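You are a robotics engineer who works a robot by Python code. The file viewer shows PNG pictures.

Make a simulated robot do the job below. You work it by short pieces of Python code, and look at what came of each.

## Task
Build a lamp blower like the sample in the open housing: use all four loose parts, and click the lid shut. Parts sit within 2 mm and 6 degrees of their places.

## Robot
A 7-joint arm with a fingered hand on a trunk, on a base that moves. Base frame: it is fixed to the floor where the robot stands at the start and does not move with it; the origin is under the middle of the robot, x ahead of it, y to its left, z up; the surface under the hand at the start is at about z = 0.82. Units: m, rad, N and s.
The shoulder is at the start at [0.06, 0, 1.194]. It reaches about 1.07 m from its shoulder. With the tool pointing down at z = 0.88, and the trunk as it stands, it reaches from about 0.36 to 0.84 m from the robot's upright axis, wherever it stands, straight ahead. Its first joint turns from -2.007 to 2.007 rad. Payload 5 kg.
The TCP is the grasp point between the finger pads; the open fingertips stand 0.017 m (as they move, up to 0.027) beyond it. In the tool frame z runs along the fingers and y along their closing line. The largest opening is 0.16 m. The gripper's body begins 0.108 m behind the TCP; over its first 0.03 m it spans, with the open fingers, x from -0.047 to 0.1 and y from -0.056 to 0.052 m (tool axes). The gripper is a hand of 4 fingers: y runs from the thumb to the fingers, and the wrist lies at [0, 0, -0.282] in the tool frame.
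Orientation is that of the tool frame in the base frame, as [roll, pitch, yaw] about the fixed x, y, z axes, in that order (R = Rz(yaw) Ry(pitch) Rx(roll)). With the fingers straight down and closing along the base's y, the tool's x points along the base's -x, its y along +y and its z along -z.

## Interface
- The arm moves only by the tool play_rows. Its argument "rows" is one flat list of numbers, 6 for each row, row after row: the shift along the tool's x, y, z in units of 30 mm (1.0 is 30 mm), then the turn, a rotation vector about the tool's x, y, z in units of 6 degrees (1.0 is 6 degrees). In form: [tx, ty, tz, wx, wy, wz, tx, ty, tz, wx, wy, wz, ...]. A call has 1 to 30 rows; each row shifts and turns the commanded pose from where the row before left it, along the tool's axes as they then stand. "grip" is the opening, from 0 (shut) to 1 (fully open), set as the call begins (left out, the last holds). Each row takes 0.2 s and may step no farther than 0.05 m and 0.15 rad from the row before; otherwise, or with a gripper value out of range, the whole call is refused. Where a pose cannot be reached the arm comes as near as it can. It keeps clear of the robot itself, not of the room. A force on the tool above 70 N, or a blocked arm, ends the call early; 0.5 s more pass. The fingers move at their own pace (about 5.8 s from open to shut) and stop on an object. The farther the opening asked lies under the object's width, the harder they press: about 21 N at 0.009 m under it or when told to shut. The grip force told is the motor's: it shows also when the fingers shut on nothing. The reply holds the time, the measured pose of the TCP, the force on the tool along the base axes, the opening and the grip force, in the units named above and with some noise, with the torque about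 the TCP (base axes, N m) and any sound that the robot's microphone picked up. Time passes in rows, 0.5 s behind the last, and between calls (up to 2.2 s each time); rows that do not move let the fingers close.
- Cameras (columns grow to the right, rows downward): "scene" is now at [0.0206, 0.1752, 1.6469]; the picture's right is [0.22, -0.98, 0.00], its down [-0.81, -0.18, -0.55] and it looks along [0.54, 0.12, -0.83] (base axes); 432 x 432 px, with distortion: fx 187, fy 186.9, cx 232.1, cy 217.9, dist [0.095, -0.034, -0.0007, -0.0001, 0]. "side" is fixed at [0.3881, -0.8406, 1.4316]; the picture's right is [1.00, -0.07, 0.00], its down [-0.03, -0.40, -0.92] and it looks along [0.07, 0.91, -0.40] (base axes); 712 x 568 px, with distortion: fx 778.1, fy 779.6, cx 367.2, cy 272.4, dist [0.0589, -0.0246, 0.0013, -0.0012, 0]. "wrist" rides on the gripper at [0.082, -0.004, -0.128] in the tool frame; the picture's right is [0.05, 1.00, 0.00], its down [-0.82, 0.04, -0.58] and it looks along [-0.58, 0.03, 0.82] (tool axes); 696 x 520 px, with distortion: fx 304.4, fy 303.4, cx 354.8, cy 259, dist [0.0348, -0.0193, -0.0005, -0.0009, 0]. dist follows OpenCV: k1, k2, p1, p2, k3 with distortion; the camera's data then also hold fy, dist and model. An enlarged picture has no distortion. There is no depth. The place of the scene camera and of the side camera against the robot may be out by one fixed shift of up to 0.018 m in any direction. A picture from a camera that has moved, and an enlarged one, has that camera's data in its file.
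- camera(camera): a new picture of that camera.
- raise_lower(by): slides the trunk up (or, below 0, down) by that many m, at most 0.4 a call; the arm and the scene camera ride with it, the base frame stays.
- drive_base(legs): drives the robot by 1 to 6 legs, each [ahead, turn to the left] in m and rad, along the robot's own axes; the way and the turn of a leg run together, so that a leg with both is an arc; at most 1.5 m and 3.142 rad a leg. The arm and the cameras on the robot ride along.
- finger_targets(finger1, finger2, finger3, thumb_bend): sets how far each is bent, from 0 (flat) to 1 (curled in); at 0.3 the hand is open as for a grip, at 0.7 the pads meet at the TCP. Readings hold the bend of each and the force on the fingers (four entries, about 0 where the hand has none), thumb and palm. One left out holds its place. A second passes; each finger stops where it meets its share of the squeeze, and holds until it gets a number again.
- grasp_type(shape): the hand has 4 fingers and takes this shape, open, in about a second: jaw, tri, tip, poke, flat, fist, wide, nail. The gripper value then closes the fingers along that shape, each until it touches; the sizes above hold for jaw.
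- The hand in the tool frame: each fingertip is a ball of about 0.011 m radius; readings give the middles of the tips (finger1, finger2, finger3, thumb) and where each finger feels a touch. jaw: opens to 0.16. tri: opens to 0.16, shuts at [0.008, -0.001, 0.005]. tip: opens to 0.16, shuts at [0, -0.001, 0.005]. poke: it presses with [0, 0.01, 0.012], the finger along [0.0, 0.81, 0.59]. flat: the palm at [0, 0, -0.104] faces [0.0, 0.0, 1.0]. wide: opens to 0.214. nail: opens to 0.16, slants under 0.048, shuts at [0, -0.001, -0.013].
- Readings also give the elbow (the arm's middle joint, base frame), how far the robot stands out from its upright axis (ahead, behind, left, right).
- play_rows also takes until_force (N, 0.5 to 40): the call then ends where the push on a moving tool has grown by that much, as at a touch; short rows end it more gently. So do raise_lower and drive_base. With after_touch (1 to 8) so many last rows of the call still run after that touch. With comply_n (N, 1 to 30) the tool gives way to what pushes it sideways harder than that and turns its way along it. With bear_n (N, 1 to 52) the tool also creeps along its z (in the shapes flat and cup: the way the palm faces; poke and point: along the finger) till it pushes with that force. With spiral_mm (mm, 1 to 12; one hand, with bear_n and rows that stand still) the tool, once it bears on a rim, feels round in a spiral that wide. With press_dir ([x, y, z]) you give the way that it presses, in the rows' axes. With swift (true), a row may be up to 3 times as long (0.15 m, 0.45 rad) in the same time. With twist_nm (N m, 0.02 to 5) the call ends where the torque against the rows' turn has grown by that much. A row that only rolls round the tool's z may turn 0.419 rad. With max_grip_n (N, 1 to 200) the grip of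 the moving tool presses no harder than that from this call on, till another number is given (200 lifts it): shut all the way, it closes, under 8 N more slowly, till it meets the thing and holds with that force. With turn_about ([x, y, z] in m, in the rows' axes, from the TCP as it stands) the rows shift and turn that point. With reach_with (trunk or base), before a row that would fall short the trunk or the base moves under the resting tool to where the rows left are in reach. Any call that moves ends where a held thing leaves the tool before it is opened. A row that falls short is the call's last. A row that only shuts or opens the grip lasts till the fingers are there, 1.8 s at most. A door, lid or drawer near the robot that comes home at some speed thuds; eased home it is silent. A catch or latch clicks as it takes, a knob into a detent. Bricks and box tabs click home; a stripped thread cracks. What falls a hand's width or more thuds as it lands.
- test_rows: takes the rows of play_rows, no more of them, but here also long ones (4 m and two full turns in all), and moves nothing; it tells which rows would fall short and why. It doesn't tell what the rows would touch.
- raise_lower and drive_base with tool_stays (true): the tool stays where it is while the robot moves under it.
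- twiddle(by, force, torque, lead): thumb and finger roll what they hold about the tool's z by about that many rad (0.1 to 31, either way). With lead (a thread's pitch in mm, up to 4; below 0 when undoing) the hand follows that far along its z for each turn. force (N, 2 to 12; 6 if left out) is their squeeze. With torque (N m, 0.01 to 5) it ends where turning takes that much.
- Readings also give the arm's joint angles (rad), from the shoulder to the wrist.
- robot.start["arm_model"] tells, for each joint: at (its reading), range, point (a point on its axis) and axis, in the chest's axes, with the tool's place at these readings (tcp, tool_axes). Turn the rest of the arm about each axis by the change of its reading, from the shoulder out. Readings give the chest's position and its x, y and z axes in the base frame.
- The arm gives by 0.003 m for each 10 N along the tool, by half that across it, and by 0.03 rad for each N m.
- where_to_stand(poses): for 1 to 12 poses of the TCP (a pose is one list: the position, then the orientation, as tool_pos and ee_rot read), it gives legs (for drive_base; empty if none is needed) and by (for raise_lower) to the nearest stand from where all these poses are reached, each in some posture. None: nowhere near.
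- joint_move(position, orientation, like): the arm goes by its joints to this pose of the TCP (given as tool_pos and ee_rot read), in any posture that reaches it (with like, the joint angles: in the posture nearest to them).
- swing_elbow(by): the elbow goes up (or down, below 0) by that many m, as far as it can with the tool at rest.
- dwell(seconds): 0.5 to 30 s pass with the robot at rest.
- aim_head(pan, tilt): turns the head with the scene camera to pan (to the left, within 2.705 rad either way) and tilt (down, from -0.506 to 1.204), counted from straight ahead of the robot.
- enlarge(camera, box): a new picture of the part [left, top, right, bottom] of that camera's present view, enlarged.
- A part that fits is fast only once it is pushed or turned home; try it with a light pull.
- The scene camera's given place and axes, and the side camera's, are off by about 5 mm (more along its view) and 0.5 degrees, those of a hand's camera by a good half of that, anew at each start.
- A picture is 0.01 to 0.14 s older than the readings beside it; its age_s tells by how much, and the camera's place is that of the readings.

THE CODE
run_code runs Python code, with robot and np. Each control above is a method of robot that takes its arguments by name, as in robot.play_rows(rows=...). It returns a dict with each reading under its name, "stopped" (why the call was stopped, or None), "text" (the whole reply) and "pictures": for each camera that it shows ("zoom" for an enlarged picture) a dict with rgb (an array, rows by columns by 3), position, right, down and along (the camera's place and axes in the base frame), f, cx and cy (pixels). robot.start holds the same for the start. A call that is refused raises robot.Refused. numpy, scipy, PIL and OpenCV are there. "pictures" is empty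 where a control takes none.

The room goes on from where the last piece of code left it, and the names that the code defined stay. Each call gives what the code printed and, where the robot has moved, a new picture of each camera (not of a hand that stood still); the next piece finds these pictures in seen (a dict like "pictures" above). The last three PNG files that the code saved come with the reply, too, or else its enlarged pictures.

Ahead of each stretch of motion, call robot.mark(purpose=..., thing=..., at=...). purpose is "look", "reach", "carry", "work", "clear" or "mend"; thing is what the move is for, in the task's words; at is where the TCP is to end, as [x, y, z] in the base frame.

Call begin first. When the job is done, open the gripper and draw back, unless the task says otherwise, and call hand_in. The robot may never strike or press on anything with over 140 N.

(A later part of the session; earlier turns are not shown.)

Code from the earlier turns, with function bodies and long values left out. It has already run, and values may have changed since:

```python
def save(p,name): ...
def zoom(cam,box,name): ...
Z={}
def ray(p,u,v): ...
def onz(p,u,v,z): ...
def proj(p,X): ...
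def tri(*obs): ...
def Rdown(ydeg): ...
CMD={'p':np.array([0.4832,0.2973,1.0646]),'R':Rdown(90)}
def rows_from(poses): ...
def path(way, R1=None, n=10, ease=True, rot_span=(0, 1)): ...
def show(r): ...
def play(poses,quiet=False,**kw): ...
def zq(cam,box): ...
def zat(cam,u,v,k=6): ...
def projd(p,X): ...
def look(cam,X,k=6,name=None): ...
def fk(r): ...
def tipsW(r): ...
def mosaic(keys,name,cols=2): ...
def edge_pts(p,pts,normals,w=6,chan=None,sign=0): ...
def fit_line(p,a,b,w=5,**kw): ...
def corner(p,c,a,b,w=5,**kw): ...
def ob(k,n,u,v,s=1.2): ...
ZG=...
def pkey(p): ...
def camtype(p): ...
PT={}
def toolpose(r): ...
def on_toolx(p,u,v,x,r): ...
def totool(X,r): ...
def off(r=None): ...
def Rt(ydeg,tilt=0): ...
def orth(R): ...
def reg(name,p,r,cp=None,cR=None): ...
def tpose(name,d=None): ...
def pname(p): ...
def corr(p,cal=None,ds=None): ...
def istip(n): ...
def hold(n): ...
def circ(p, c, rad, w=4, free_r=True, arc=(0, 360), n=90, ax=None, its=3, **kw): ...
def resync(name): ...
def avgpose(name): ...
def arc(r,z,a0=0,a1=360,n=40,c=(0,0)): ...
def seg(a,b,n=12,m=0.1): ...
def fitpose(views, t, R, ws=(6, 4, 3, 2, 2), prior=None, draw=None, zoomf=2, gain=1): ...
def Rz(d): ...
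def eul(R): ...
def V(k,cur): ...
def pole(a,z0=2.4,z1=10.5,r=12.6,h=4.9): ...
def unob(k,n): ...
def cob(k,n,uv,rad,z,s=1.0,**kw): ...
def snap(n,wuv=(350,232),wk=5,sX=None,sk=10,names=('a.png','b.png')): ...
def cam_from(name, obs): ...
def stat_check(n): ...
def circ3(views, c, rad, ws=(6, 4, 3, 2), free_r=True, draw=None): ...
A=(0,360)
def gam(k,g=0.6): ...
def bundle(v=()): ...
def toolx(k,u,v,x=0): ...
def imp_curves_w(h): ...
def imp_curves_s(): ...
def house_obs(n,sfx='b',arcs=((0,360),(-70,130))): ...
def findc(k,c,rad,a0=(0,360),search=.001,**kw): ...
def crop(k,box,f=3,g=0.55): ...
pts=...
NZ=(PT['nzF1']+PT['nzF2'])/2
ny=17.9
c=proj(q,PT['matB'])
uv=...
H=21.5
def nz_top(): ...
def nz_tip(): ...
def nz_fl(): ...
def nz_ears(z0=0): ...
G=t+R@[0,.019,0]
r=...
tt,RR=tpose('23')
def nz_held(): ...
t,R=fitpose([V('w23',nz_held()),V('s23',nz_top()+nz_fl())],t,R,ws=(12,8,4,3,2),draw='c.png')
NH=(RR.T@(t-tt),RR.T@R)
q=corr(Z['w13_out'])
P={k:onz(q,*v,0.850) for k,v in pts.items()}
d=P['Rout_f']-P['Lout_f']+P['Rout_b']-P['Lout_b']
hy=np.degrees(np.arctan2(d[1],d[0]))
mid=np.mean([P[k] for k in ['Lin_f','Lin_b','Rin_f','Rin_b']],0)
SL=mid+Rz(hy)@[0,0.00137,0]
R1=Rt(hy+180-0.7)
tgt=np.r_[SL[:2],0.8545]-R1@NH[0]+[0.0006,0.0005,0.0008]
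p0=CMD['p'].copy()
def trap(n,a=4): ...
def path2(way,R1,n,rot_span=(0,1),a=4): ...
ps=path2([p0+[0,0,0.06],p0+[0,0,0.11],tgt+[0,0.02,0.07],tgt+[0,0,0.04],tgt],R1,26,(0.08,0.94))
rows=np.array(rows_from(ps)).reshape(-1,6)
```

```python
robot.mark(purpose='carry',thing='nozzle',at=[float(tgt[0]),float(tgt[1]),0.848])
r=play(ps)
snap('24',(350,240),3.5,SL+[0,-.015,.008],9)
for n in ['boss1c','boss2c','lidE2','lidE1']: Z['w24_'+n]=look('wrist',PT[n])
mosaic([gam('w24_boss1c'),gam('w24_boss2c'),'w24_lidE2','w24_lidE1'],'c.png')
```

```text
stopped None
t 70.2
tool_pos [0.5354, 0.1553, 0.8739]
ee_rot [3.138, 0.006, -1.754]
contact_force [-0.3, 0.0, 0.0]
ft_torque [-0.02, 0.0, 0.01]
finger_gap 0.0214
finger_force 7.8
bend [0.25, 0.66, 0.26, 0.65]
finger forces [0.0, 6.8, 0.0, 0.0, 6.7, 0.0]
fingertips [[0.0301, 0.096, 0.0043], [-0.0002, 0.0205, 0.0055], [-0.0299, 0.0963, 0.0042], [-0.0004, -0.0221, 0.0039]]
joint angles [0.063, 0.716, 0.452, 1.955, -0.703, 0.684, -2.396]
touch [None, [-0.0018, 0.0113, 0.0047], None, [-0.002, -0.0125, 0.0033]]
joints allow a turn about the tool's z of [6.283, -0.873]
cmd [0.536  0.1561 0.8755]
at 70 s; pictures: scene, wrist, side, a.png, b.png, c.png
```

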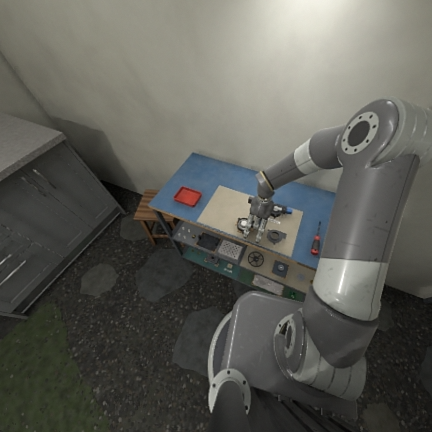

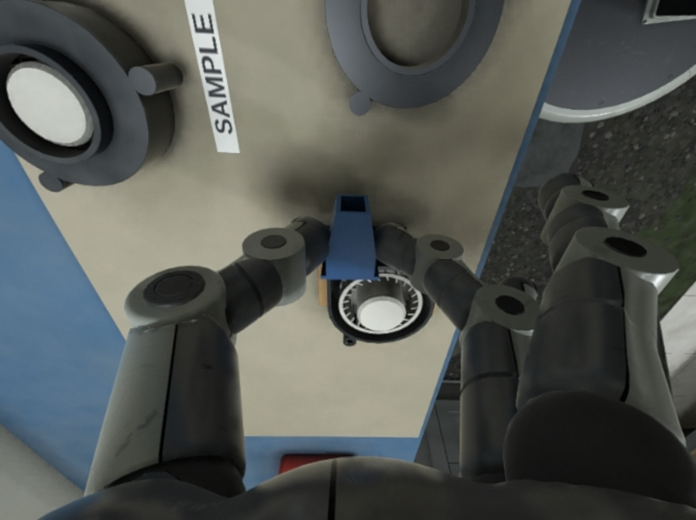

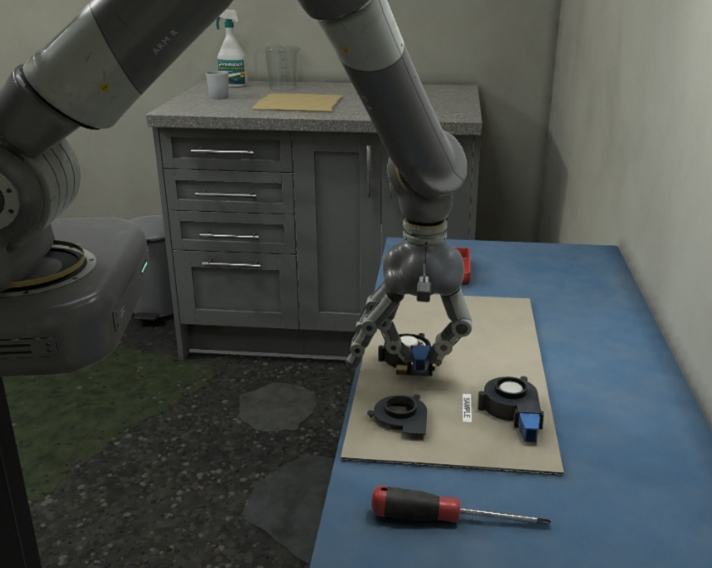

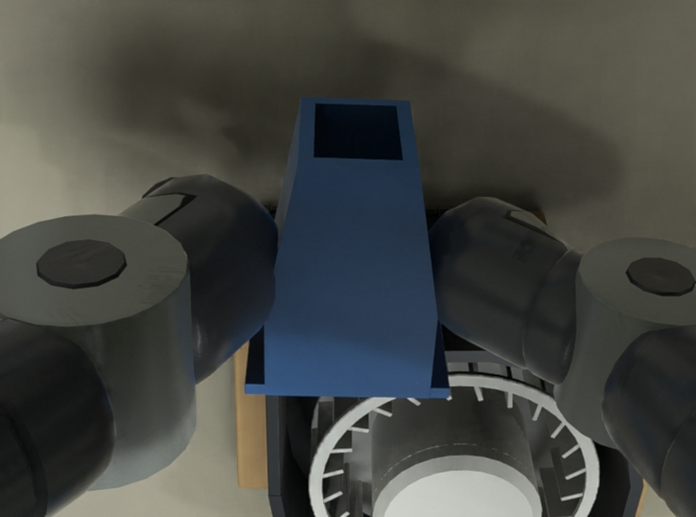

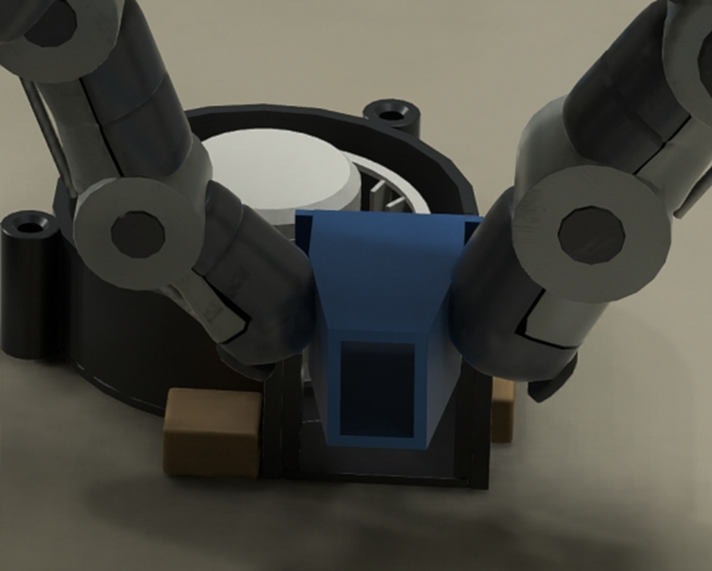

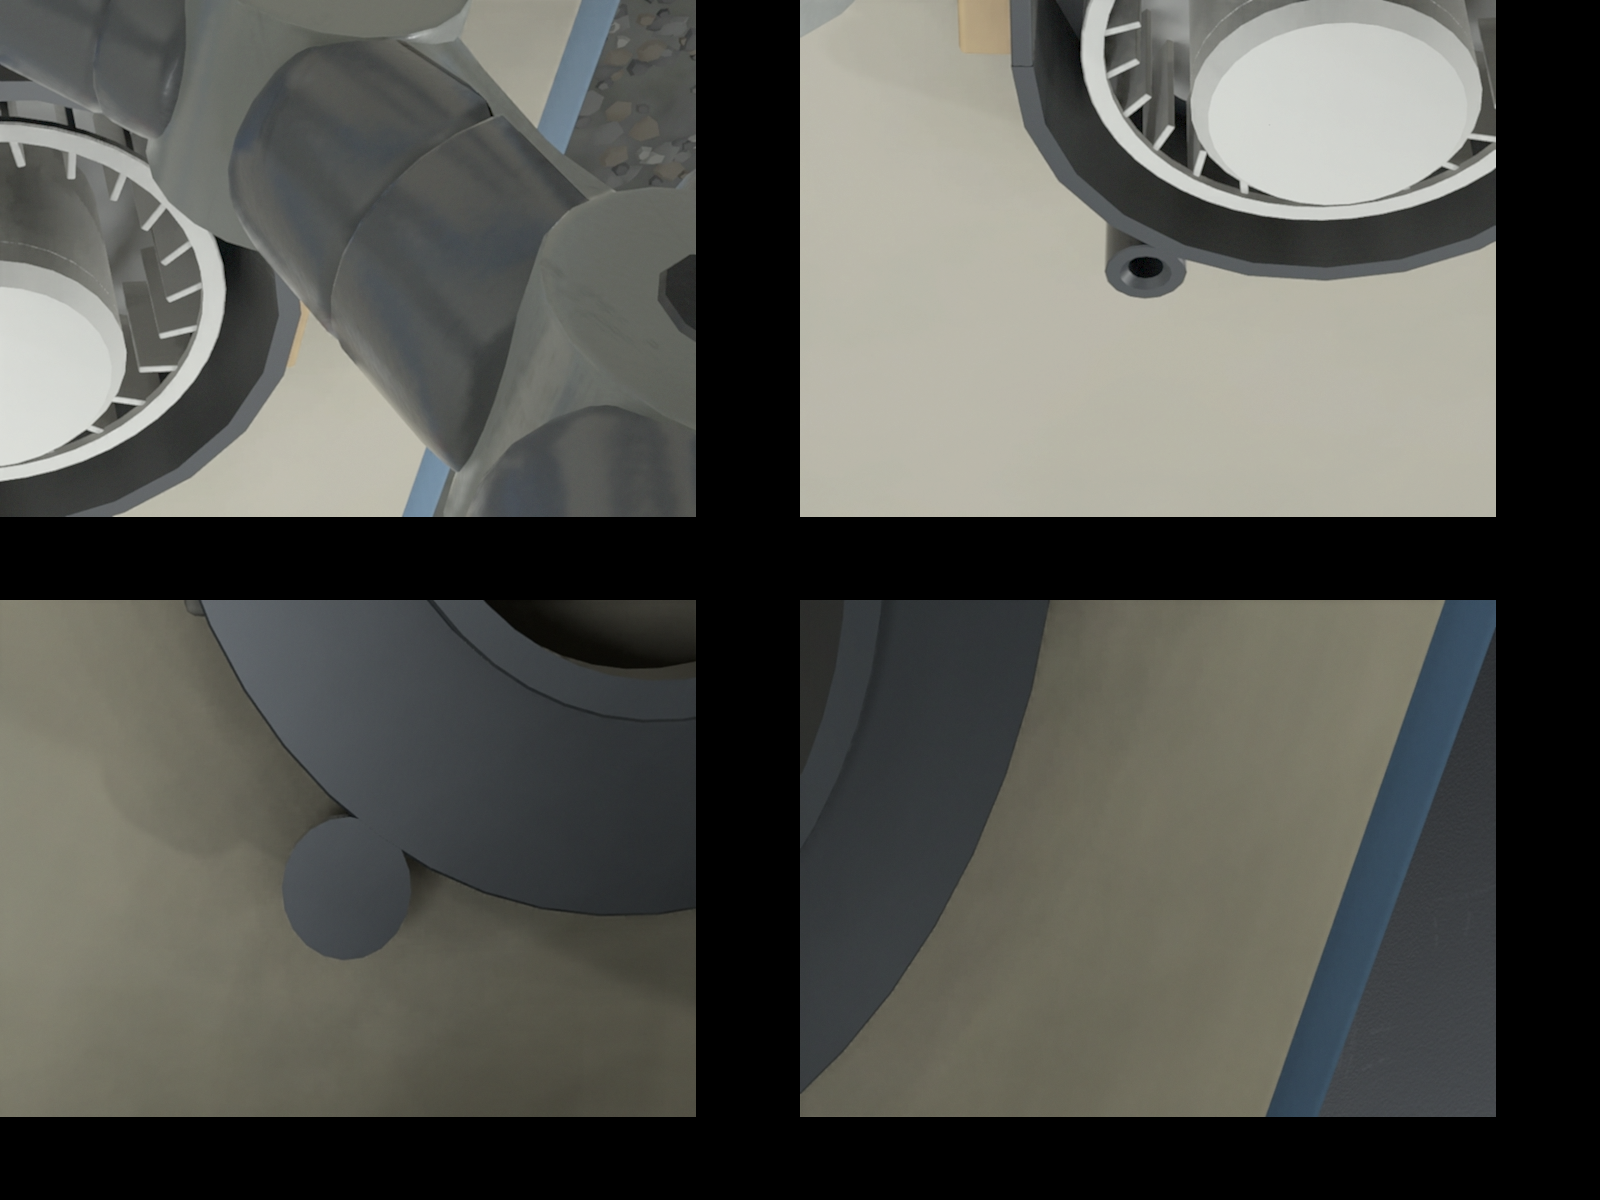

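```python
PT['hub']=np.array([0.5251,0.2237,0.8572]);PT['shr']=np.array([0.525,0.2237,0.847])
Z['w24_hub']=look('wrist',PT['shr'],5.5);Z['w24_matB']=look('wrist',PT['matB'])
ob('w24_boss2c','boss2c',*findc('w24_boss2c',PT['boss2c'],.00512,(-50,160)),1)
ob('w24_lidE2','lidE2',*findc('w24_lidE2',PT['lidE2'],.00518,(-80,180)),1)
for k in ['w24_hub','w21','s21']:
    ob(k,'hub',*findc(k,PT['hub'],.0145,sign=-1),1.2);ob(k,'shr',*findc(k,PT['shr'],.02893,sign=-1),1)
ob('s24','boss2c',391,111)
def matB(k):
    q=corr(Z[k]); c=proj(q,PT['matB'])
    uv=corner(Z[k],c,proj(q,PT['matB']+0.2*(PT['matC']-PT['matB'])),proj(q,PT['matB']+0.2*(PT['matA']-PT['matB'])),w=10,chan=[1,0,-1]);print(c,uv);return uv
ob('w24_matB','matB',*matB('w24_matB'),1.5)
bundle(['hub','shr','postb','boss2c'])
def slot():
    q=corr(Z['w13_out']);P={k:onz(q,*v,PT['boss1b'][2]) for k,v in pts.items()}
    d=P['Rout_f']-P['Lout_f']+P['Rout_b']-P['Lout_b']; hy=np.degrees(np.arctan2(d[1],d[0]))
    return np.mean([P[k] for k in ['Lin_f','Lin_b','Rin_f','Rin_b']],0)+Rz(hy)@[0,0.00137,0],hy
SL,hy=slot();print(SL,hy)
def nz_side(): return [seg((-15.6,0,H),(15.6,0,H),24),seg((-8,38.9,H),(8,38.9,H),16)]+[seg((s*12.55,1.8,H),(s*12.55,12,H)) for s in(-1,1)]+[seg((s*12.55,15.1,H),(s*8,38.9,H),20) for s in (-1,1)]+nz_tip()+[seg((s*12.55,15.1,0),(s*8,38.9,0),20) for s in (-1,1)]
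def nz_fit(n,draw='c.png'):
    tt,RR=tpose(n)
    t,R=fitpose([V('w'+n,nz_held())],tt+RR@NH[0],RR@NH[1],ws=(10,8,4,3,2));print('wrist only',Rz(hy).T@(t-SL)*1000,eul(Rz(hy+180).T@R))
    t,R=fitpose([V('w'+n,nz_held()),V('s'+n,nz_side())],t,R,ws=(8,4,3,2),draw=draw)
    print('offset in housing axes',Rz(hy).T@(t-SL)*1000,'top',Rz(hy).T@(t+R@[0,0,.0215]-SL)*1000,eul(Rz(hy+180).T@R),'in tool',RR.T@(t-tt),eul(RR.T@R)); return t,R
t,R=nz_fit('24')
# slot check in the side picture
sl=[seg((s*18.85,-5.65,-23),(s*18.85,-5.65,0)) for s in(-1,1)]+[seg((s*18.85,-5.65,0),(s*16.15,-5.65,0),5) for s in(-1,1)]+[seg((s*18.85,3,0),(s*16.15,3,0),5) for s in(-1,1)]+[seg((s*13.03,-4.7,-20),(s*13.03,-4.7,0)) for s in(-1,1)]+[seg((s*13.03,y,0),(s*16.15,y,0),5) for s in(-1,1) for y in (-3.1,1.4)]
ts,Rs=fitpose([V('s21',sl),V('w13_out',sl[2:6]+sl[8:]+[seg((s*x,-5.65,0),(s*x,3,0),8) for s in(-1,1) for x in (16.15,18.85)])],SL,Rz(hy),ws=(3,2,2),prior=[.01,.01,.0003,.001,.001,.02],draw='a.png',gain=1.8);print(Rz(hy).T@(ts-SL)*1000,eul(Rs))
```

```text
w24_boss2c [0.5506 0.256  0.85  ] 0.037 [345.2264 271.3842]
w24_lidE2 [0.5233 0.0983 0.8364] 0.019 [346.244  289.4611]
w24_hub [0.5244 0.2241 0.8572] 0.063 [351.2081 332.5004]
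w24_hub [0.5244 0.2241 0.847 ] 0.032 [344.5791 273.3679]
w21 [0.5251 0.2237 0.8572] 0.103 [337.5517 278.863 ]
w21 [0.5249 0.2237 0.847 ] 0.0 [342.0686 258.5554]
s21 [0.525  0.2236 0.8572] 0.002 [387.2426 312.8773]
s21 [0.525  0.2237 0.847 ] 0.001 [386.3523 352.694 ]
[338.6574 261.6364] [342.5275 262.6845]
w [ 0.47 -2.22  0.01 -2.36  3.45  3.39] sd [0.3 0.3 0.4 0.9 1.2 1.4]
s [  0.74 -10.58  -2.21   0.19  -5.95  -0.68] sd [1.9 1.2 2.  0.8 1.5 1.1]
cmd [-0.13  0.28 -0.13  0.33  0.27  0.12] sd [0.4 0.4 0.4 0.8 0.8 0.8]
cam [-0.48  0.02 -0.11  0.28 -0.17 -0.11] sd [0.3 0.3 0.3 0.5 0.5 0.5]
rms 0.4512248775073774
  big ('w1_f2', 'f2_1') [-14.823    0.3388]
  big ('s22', 'f2_22') [ 1.2922 -7.8235]
  big ('s22', 'th_22') [-6.5976 -3.9776]
hub [0.5247 0.2237 0.8573] [0.3 0.4 0.4]
shr [0.5247 0.2237 0.8471] [0.3 0.4 0.4]
postb [0.5244 0.2238 0.8441] [0.3 0.4 0.3]
boss2c [0.551  0.2556 0.8501] [0.3 0.4 0.3]
pose 0 [0.4833 0.2973 1.0647] ('read', array([ 0.4, -0.6, -0.1]), array([-0.3,  0.1, -0.1])) ('cmd', array([-0.1,  0. , -0.1]), array([-0.9,  0.1,  0.4])) ('cam', array([-0.3,  0. , -0.3]), array([ 0.6, -1.1, -0.6]))
pose 1 [0.7159 0.2725 0.8748] ('read', array([-0.5,  0. , -0. ]), array([-0.2,  0.8,  0.6])) ('cmd', array([0.1, 0.5, 0.2]), array([ 2.5, -0. , -0.1])) ('cam', array([ 0.5, -0.3,  0.1]), array([-0.4, -0.8, -0. ]))
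pose 2 [0.7095 0.2755 0.8458] ('read', array([ 0.3, -0.2, -0.5]), array([-0.4, -1.2,  0.3])) ('cmd', array([-0.3, -0. , -0.4]), array([2.7, 2. , 0.5])) ('cam', array([ 0.1, -0.3,  0.6]), array([-0.6, -0. , -0.7]))
pose 3 [0.6696 0.3166 0.8621] ('read', array([-0.4, -1. , -0.8]), array([ 1. , -1.1, -1.4])) ('cmd', array([-0.3,  0.7, -0.3]), array([-1.2,  0.3,  0.2])) ('cam', array([-0.4,  0.9, -0.1]), array([-0.1,  0.8,  1.1]))
pose 5 [0.6674 0.3169 0.8709] ('read', array([-0.7,  0.5,  0.1]), array([ 0.2, -0.7, -0.5])) ('cmd', array([  1.5,   0.6, -25.1]), array([-2.1,  0.7,  1. ])) ('cam', array([-0.3, -0.7, -0.5]), array([0. , 0.8, 0. ]))
pose 9 [0.5237 0.2253 0.8968] ('read', array([ 0.1, -0.5, -0. ]), array([-2.2,  1.4,  0.7])) ('cmd', array([0.9, 0.2, 0.2]), array([-1.9, -8.7,  1.2])) ('cam', array([-0.8,  0. ,  0.3]), array([ 1.2, -1.1,  0.1]))
pose 13 [0.5243 0.2251 0.8768] ('read', array([ 0.5, -0.1,  0.2]), array([-1.4,  0.5,  1.4])) ('cmd', array([0.1, 0.6, 0.4]), array([-1.7,  7.6,  1. ])) ('cam', array([-0.2,  0.3, -0.1]), array([ 1.5, -0.5, -1.1]))
pose 14 [0.5884 0.3199 0.8803] ('read', array([0.1, 0. , 0.8]), array([ 0. ,  0.9, -1.9])) ('cmd', array([1.1, 1.1, 0.3]), array([ 6.7,  4.3, -3.1])) ('cam', array([-1.5, -0.3, -0.5]), array([ 0.4, -0.9, -0.3]))
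pose 21 [0.5266 0.2491 0.9005] ('read', array([1.1, 0.9, 0. ]), array([-0.7,  0.2, -1. ])) ('cmd', array([-0.1,  0.9,  1.5]), array([ 0.4, -1.3, -1.3])) ('cam', array([-0.7, -0.3, -0.2]), array([ 1. , -0.4,  1.3]))
pose 22 [0.5317 0.4193 0.873 ] ('read', array([ 0.1,  1. , -0.1]), array([ 1.1, -0.6,  0.9])) ('cmd', array([0.8, 0.5, 1.2]), array([-2.5,  4.1, -0.9])) ('cam', array([-1.8,  0.4,  0.1]), array([-0.8,  0.2, -1. ]))
pose 24 [0.536  0.1553 0.8736] ('read', array([-0.6, -0. ,  0.3]), array([-0.4, -0.4,  0.6])) ('cmd', array([0. , 0.8, 1.8]), array([-7. , -2.9,  4.7])) ('cam', array([-0.4,  0.7, -0.6]), array([ 1. ,  0.6, -0.1]))
[0.5381 0.1749 0.8501] -9.605182989370142
n [137] median px 0.35
wrist only [1.4138 1.5974 3.5632] [-4.6   0.97 -0.89]
n [138, 163] median px 0.41
offset in housing axes [1.6058 0.5343 4.1053] top [ 1.1059 -0.737  25.5619] [-3.41  1.28 -0.91] in tool [-0.02   -0.0001  0.0196] [176.95  -1.52  89.97]
n [84, 70] median px 0.49
[ 0.0646  0.0119 -0.0468] [ 0.   -0.   -9.45]
at 70 s; pictures: c.png, a.png
```

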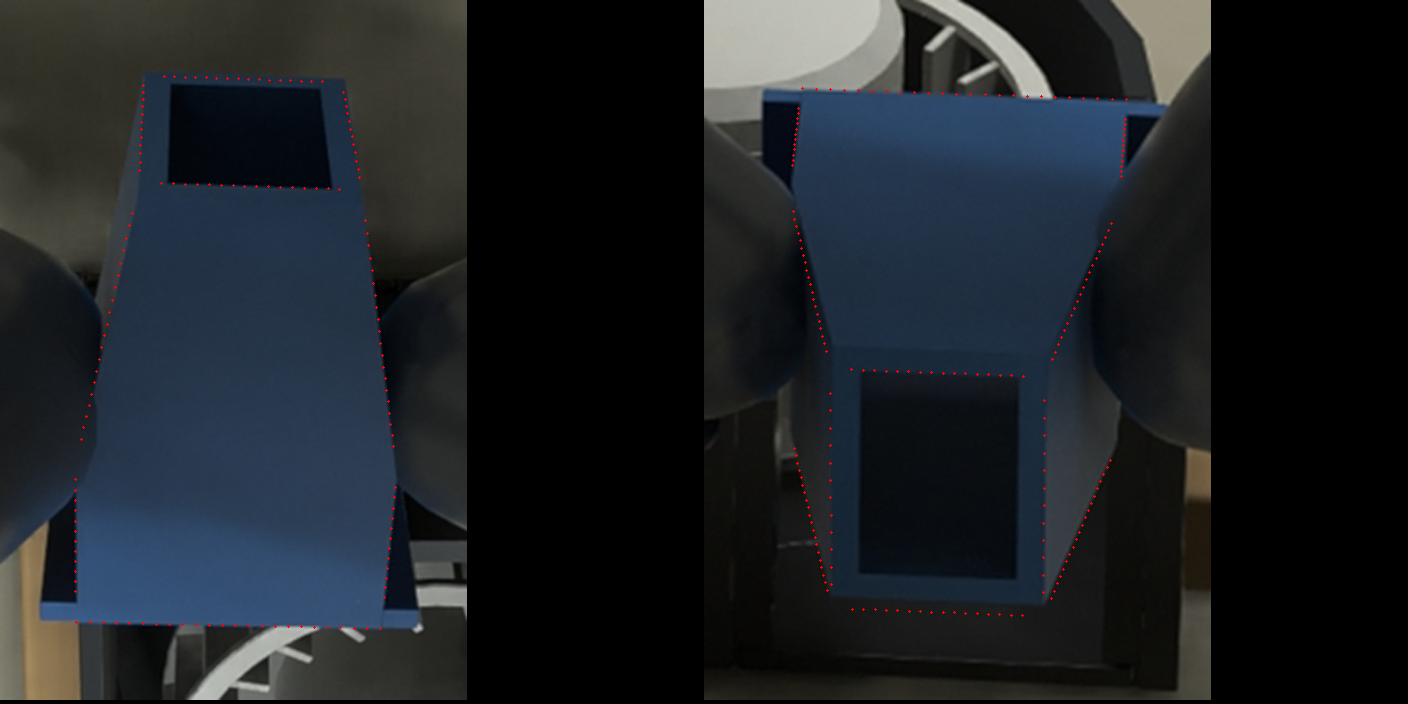

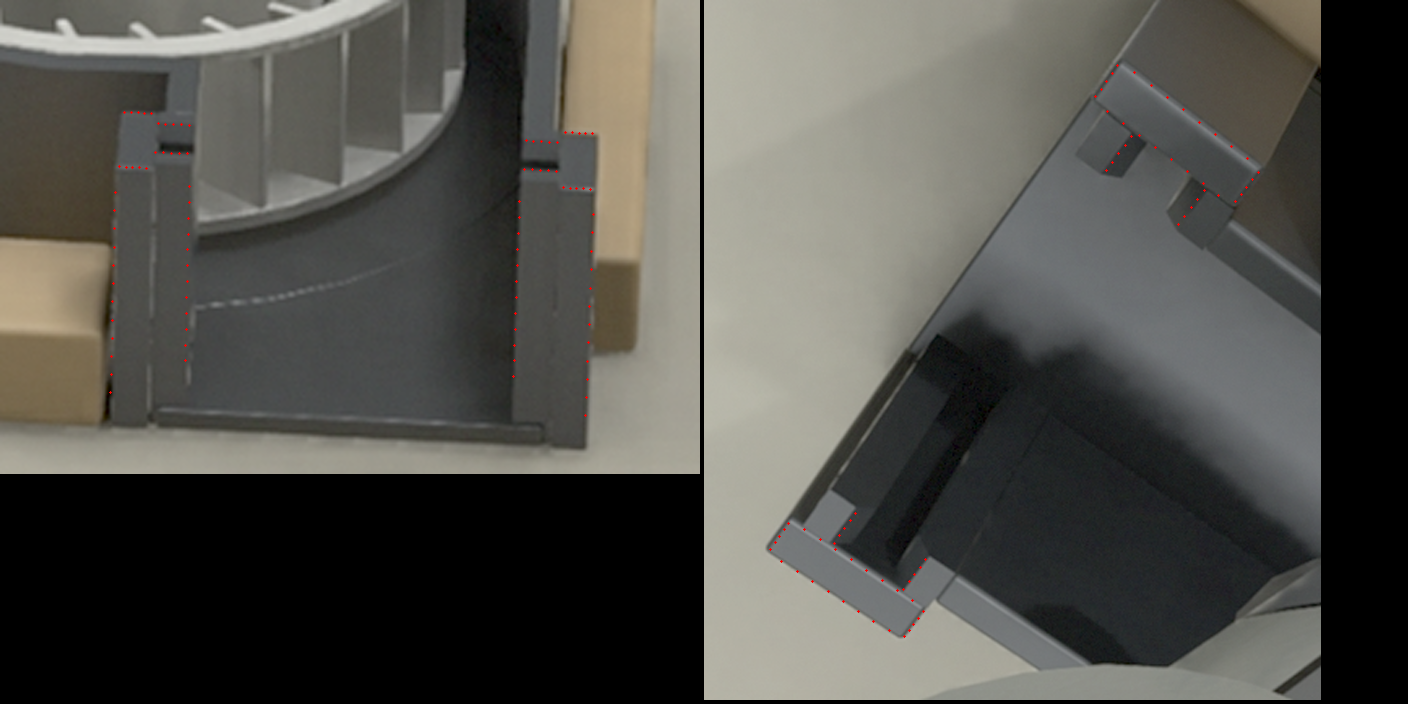

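```python
def nz_mouth(w=6.15,z0=1.8,z1=19.7): return [seg((-w,38.9,z),(w,38.9,z),14) for z in (z0,z1)]+[seg((s*w,38.9,z0),(s*w,38.9,z1)) for s in(-1,1)]
def nz_held(): return [seg((-15.6,0,H),(15.6,0,H),24)]+[seg((s*12.55,1.8,H),(s*12.55,12,H)) for s in(-1,1)]+[seg((s*11.0,23.2,H),(s*8,38.9,H),14) for s in (-1,1)]+nz_tip()[:1]+nz_mouth()+nz_ears(10)+[seg((s*12.55,1.8,H),(s*15.6,1.8,H),4,.25) for s in(-1,1)]
def nz_side(): return [seg((-15.6,0,H),(15.6,0,H),24)]+[seg((s*12.55,1.8,H),(s*12.55,12,H)) for s in(-1,1)]+nz_tip()[:1]+nz_mouth()+[seg((s*12.55,15.1,0),(s*8,38.9,0),20) for s in (-1,1)]
t,R=fitpose([V('w22n',nz_held()),V('s22',nz_top()+nz_fl())],np.r_[0.5379,0.4016,.8261],Rz(18.17),ws=(4,3,2),draw='a.png');print('reference on mat',t,eul(R))
t,R=nz_fit('24')
```

```text
n [176, 144] median px 0.48
reference on mat [0.5378 0.4016 0.8261] [-0.08  0.05 18.11]
n [176] median px 0.31
wrist only [ 1.402  -0.3283  3.8942] [-0.77  0.98 -0.74]
n [176, 156] median px 0.27
offset in housing axes [ 1.5469 -0.3624  3.9433] top [ 1.0669 -0.637  25.4362] [-0.75  1.27 -0.75] in tool [-0.0191 -0.0001  0.0197] [179.62  -1.5   89.81]
at 70 s; pictures: a.png, c.png
```

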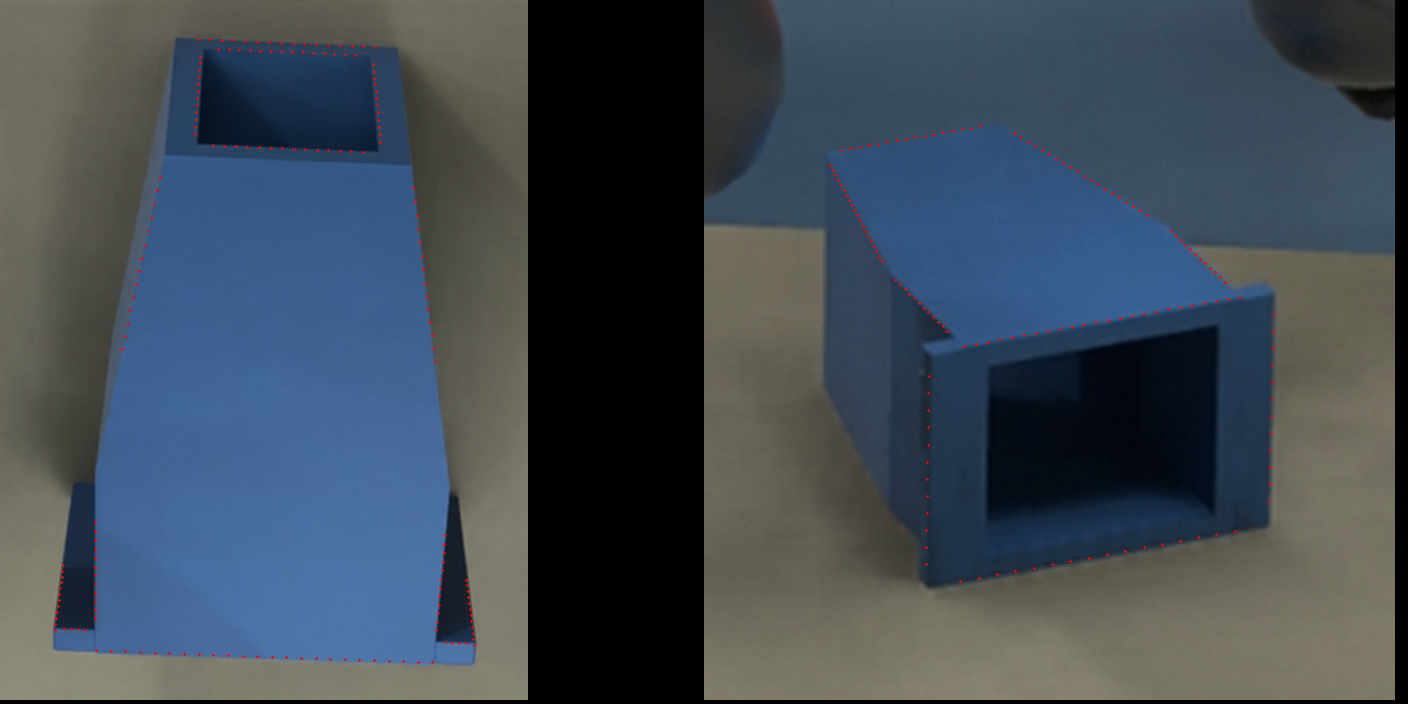

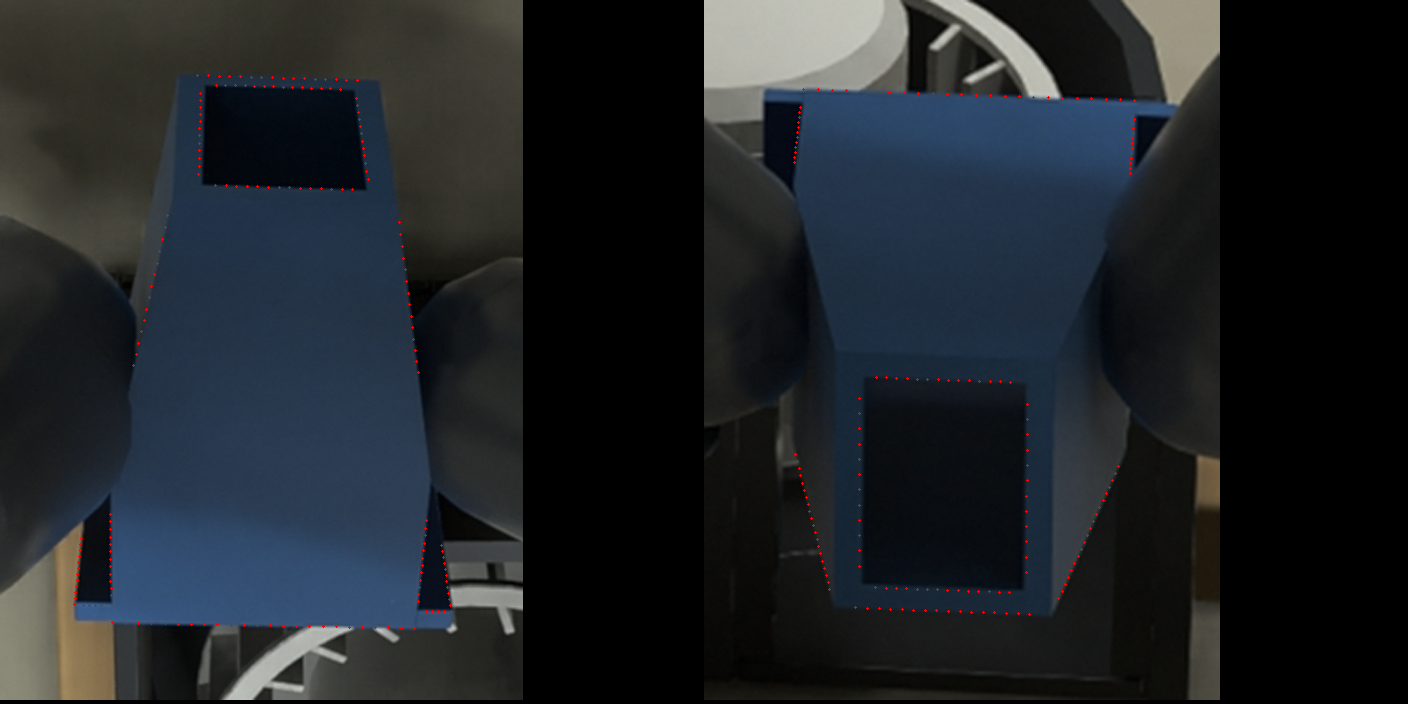

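```python
hy=-9.52
def correct(n,t,R,t_goal,R_goal):
    tt,RR=tpose(n); dR=R_goal@R.T
    return CMD['p']+(t_goal+dR@(tt-t))-tt, dR@CMD['R']
p1,R1=correct('24',t,R,SL+[0.00006,0,0.0014],Rz(hy+180));print((p1-CMD['p'])*1000)
r=play(path([p1],R1,n=3))
def nz_check(n):
    snap(n,(350,240),3.5,SL+[0,-.015,.004],9)
    for m in ['boss2c','lidE2']: Z['w%s_%s'%(n,m)]=look('wrist',PT[m])
    Z['w%s_hub'%n]=look('wrist',PT['shr'],5.5)
    cam_from(n,[('w%s_boss2c'%n,'boss2c',*findc('w%s_boss2c'%n,PT['boss2c'],.00512,(-50,160),sign=1),1),('w%s_lidE2'%n,'lidE2',*findc('w%s_lidE2'%n,PT['lidE2'],.00518,(-80,180),sign=1),1.5),('w%s_hub'%n,'shr',*findc('w%s_hub'%n,PT['shr'],.02893,sign=-1),1)])
    return nz_fit(n)
t,R=nz_check('25')
```

```text
[-0.6578  0.749  -2.2975]
stopped None
t 71.2
tool_pos [0.5344, 0.1548, 0.8713]
ee_rot [3.122, -0.007, -1.738]
contact_force [0.9, 0.2, -1.0]
ft_torque [0.01, -0.01, 0.01]
finger_gap 0.0214
finger_force 8.1
bend [0.25, 0.66, 0.26, 0.65]
finger forces [0.0, 6.8, 0.0, 0.0, 6.7, 0.1]
fingertips [[0.0301, 0.096, 0.0043], [-0.0002, 0.0205, 0.0055], [-0.0299, 0.0963, 0.0042], [-0.0004, -0.0221, 0.0039]]
joint angles [0.058, 0.728, 0.454, 1.937, -0.71, 0.716, -2.419]
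touch [None, [-0.0018, 0.0119, 0.0054], None, [-0.0008, -0.0115, 0.0041]]
joints allow a turn about the tool's z of [6.283, -0.698]
cmd [0.5354 0.1568 0.8732]
w25_boss2c [0.5508 0.2549 0.8501] 0.033 [335.6459 274.8795]
w25_lidE2 [0.5235 0.0972 0.8364] 0.018 [326.9955 282.6103]
w25_hub [0.5246 0.223  0.8471] 0.028 [336.9383 275.1928]
pose 25 [0.5353 0.1561 0.8718] [178.87  -0.41 -99.67] [-0.3  0.2  0.5  0.2 -0.1 -0.1  0.1  1.1  0.3  0.1  0.  -0.6]
n [176] median px 0.24
wrist only [-0.0419  0.0907  1.7871] [-0.02  0.12  0.05]
n [176, 156] median px 0.26
offset in housing axes [0.0488 0.0942 1.7847] top [-0.0562  0.0868 23.2844] [-0.02  0.28  0.02] in tool [-0.0192 -0.      0.0198] [179.58  -1.42  89.83]
at 71 s; pictures: scene, wrist, side, a.png, b.png, c.png
```

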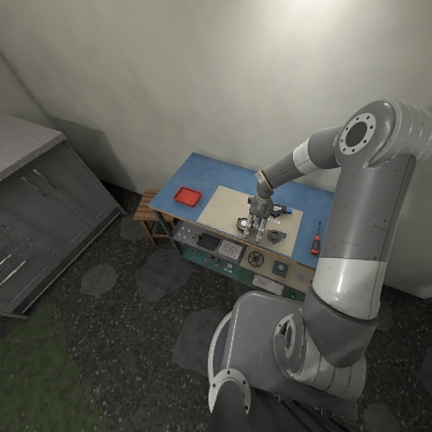

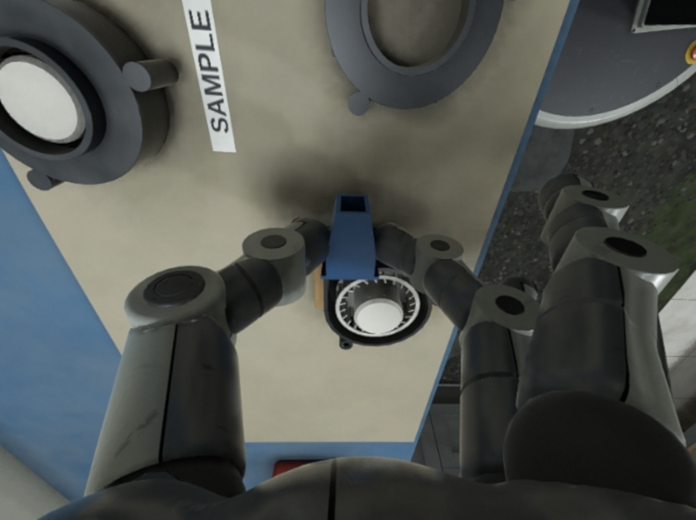

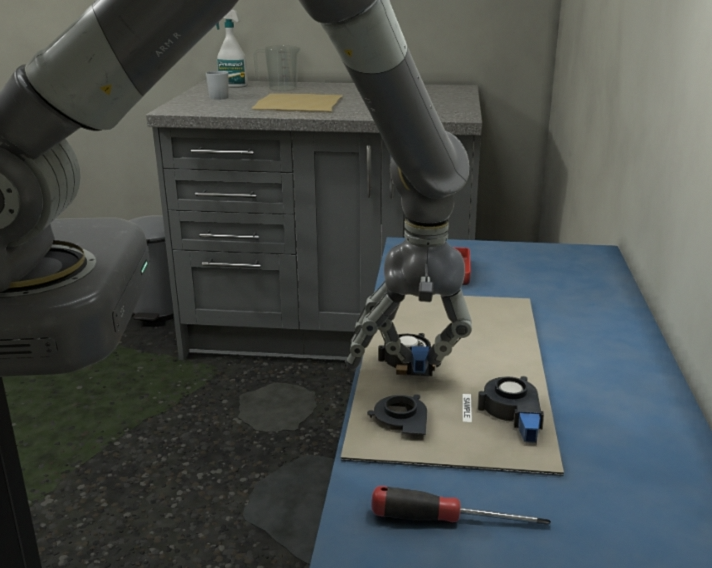

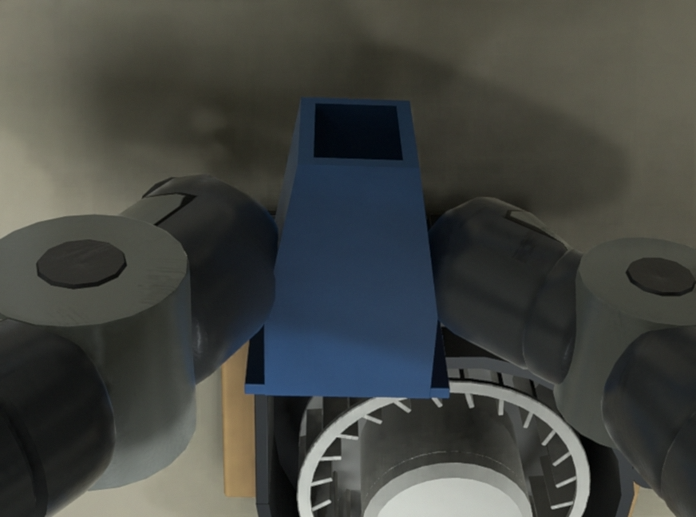

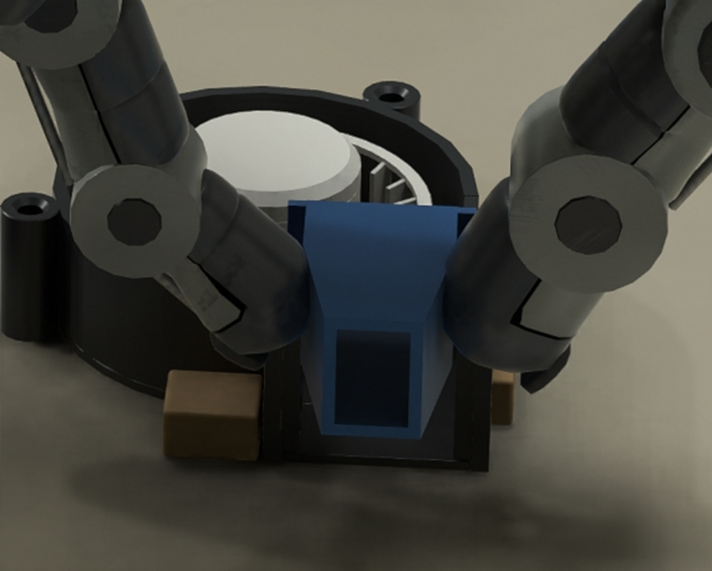

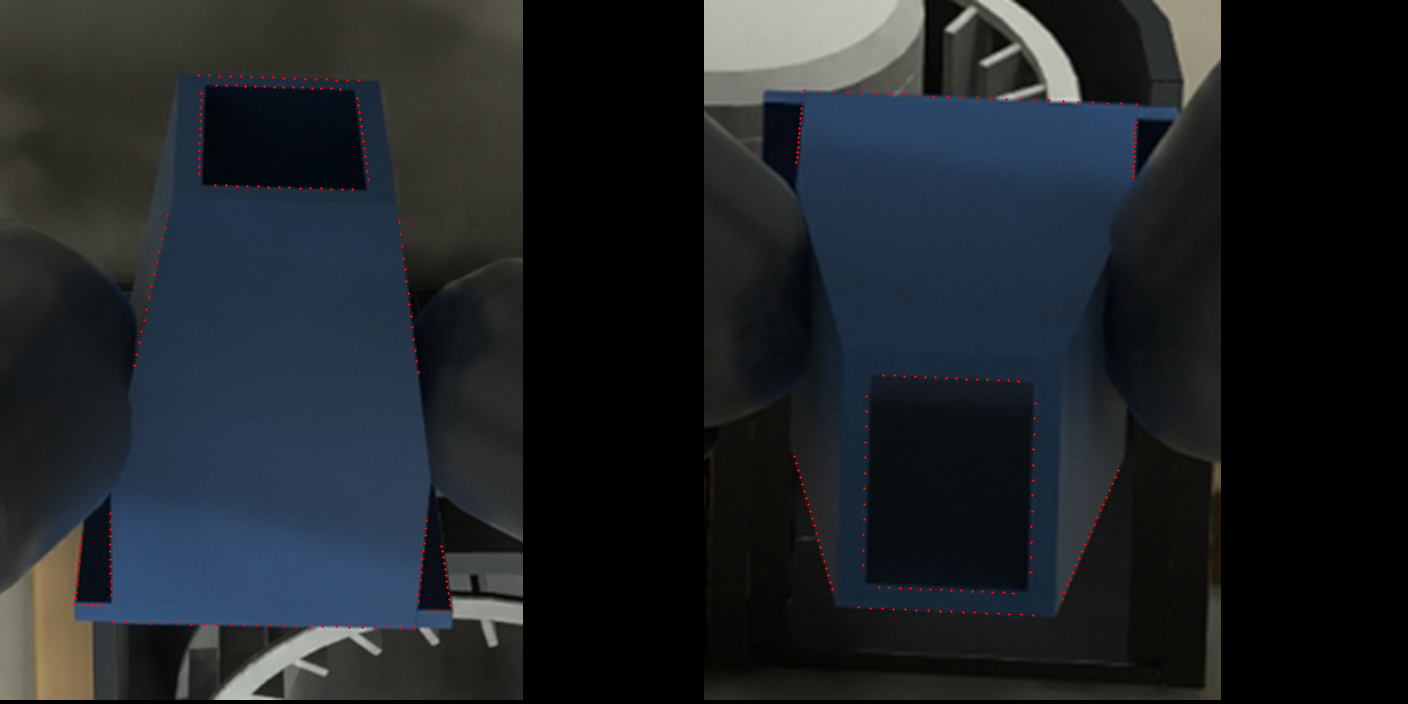

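```python
p0=CMD['p'].copy()
r=play([(p0-[0,0,z/1000],CMD['R']) for z in (1,2.2,3.4,4.2)],until_force=2.5)
t,R=nz_check('26')
```

```text
!! commanded pose to be set anew
stopped stopped in row 4: the force on the tool changed by as much as was asked; the commanded pose now lies on the row's line, as far along as the tool got
t 72.6
tool_pos [0.5355, 0.1555, 0.8694]
ee_rot [3.122, -0.007, -1.738]
contact_force [0.0, 0.2, 2.1]
ft_torque [0.0, 0.04, 0.0]
finger_gap 0.0215
finger_force 7.7
bend [0.25, 0.66, 0.26, 0.65]
finger forces [0.1, 7.2, 0.0, 0.0, 7.2, 0.0]
fingertips [[0.0301, 0.096, 0.0043], [-0.0002, 0.0205, 0.0055], [-0.0299, 0.0963, 0.0042], [-0.0004, -0.0221, 0.0039]]
joint angles [0.056, 0.733, 0.452, 1.937, -0.712, 0.712, -2.416]
touch [None, [-0.0027, 0.0125, 0.0053], None, [-0.0019, -0.0118, 0.0037]]
joints allow a turn about the tool's z of [6.283, -0.698]
stopped in row 4 the force on the tool changed by as much as was asked; the commanded pose now lies on the row's line, as far along as the tool got
cmd [0.5354 0.1568 0.8732]
w26_boss2c [0.5516 0.2546 0.8501] 0.034 [334.2436 266.8229]
w26_lidE2 [0.5242 0.0969 0.8364] 0.017 [326.2989 269.1321]
w26_hub [0.5254 0.2227 0.8471] 0.03 [332.1798 266.948 ]
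pose 26 [0.5352 0.1566 0.8694] [178.87  -0.36 -99.68] [-0.   0.2  0.4  0.4  0.  -0.3 -1.4  1.8  0.3  0.1  0.1 -0.2]
n [176] median px 0.28
wrist only [-0.471   1.1394  0.4744] [-2.54 -0.87  0.23]
n [176, 156] median px 0.26
offset in housing axes [-0.3931  1.2052  0.3988] top [-0.1299  0.2256 21.8749] [-2.61 -0.69  0.2 ] in tool [-0.0198  0.0003  0.0188] [177.03  -0.44  89.63]
at 73 s; pictures: scene, wrist, side, a.png, b.png, c.png
```

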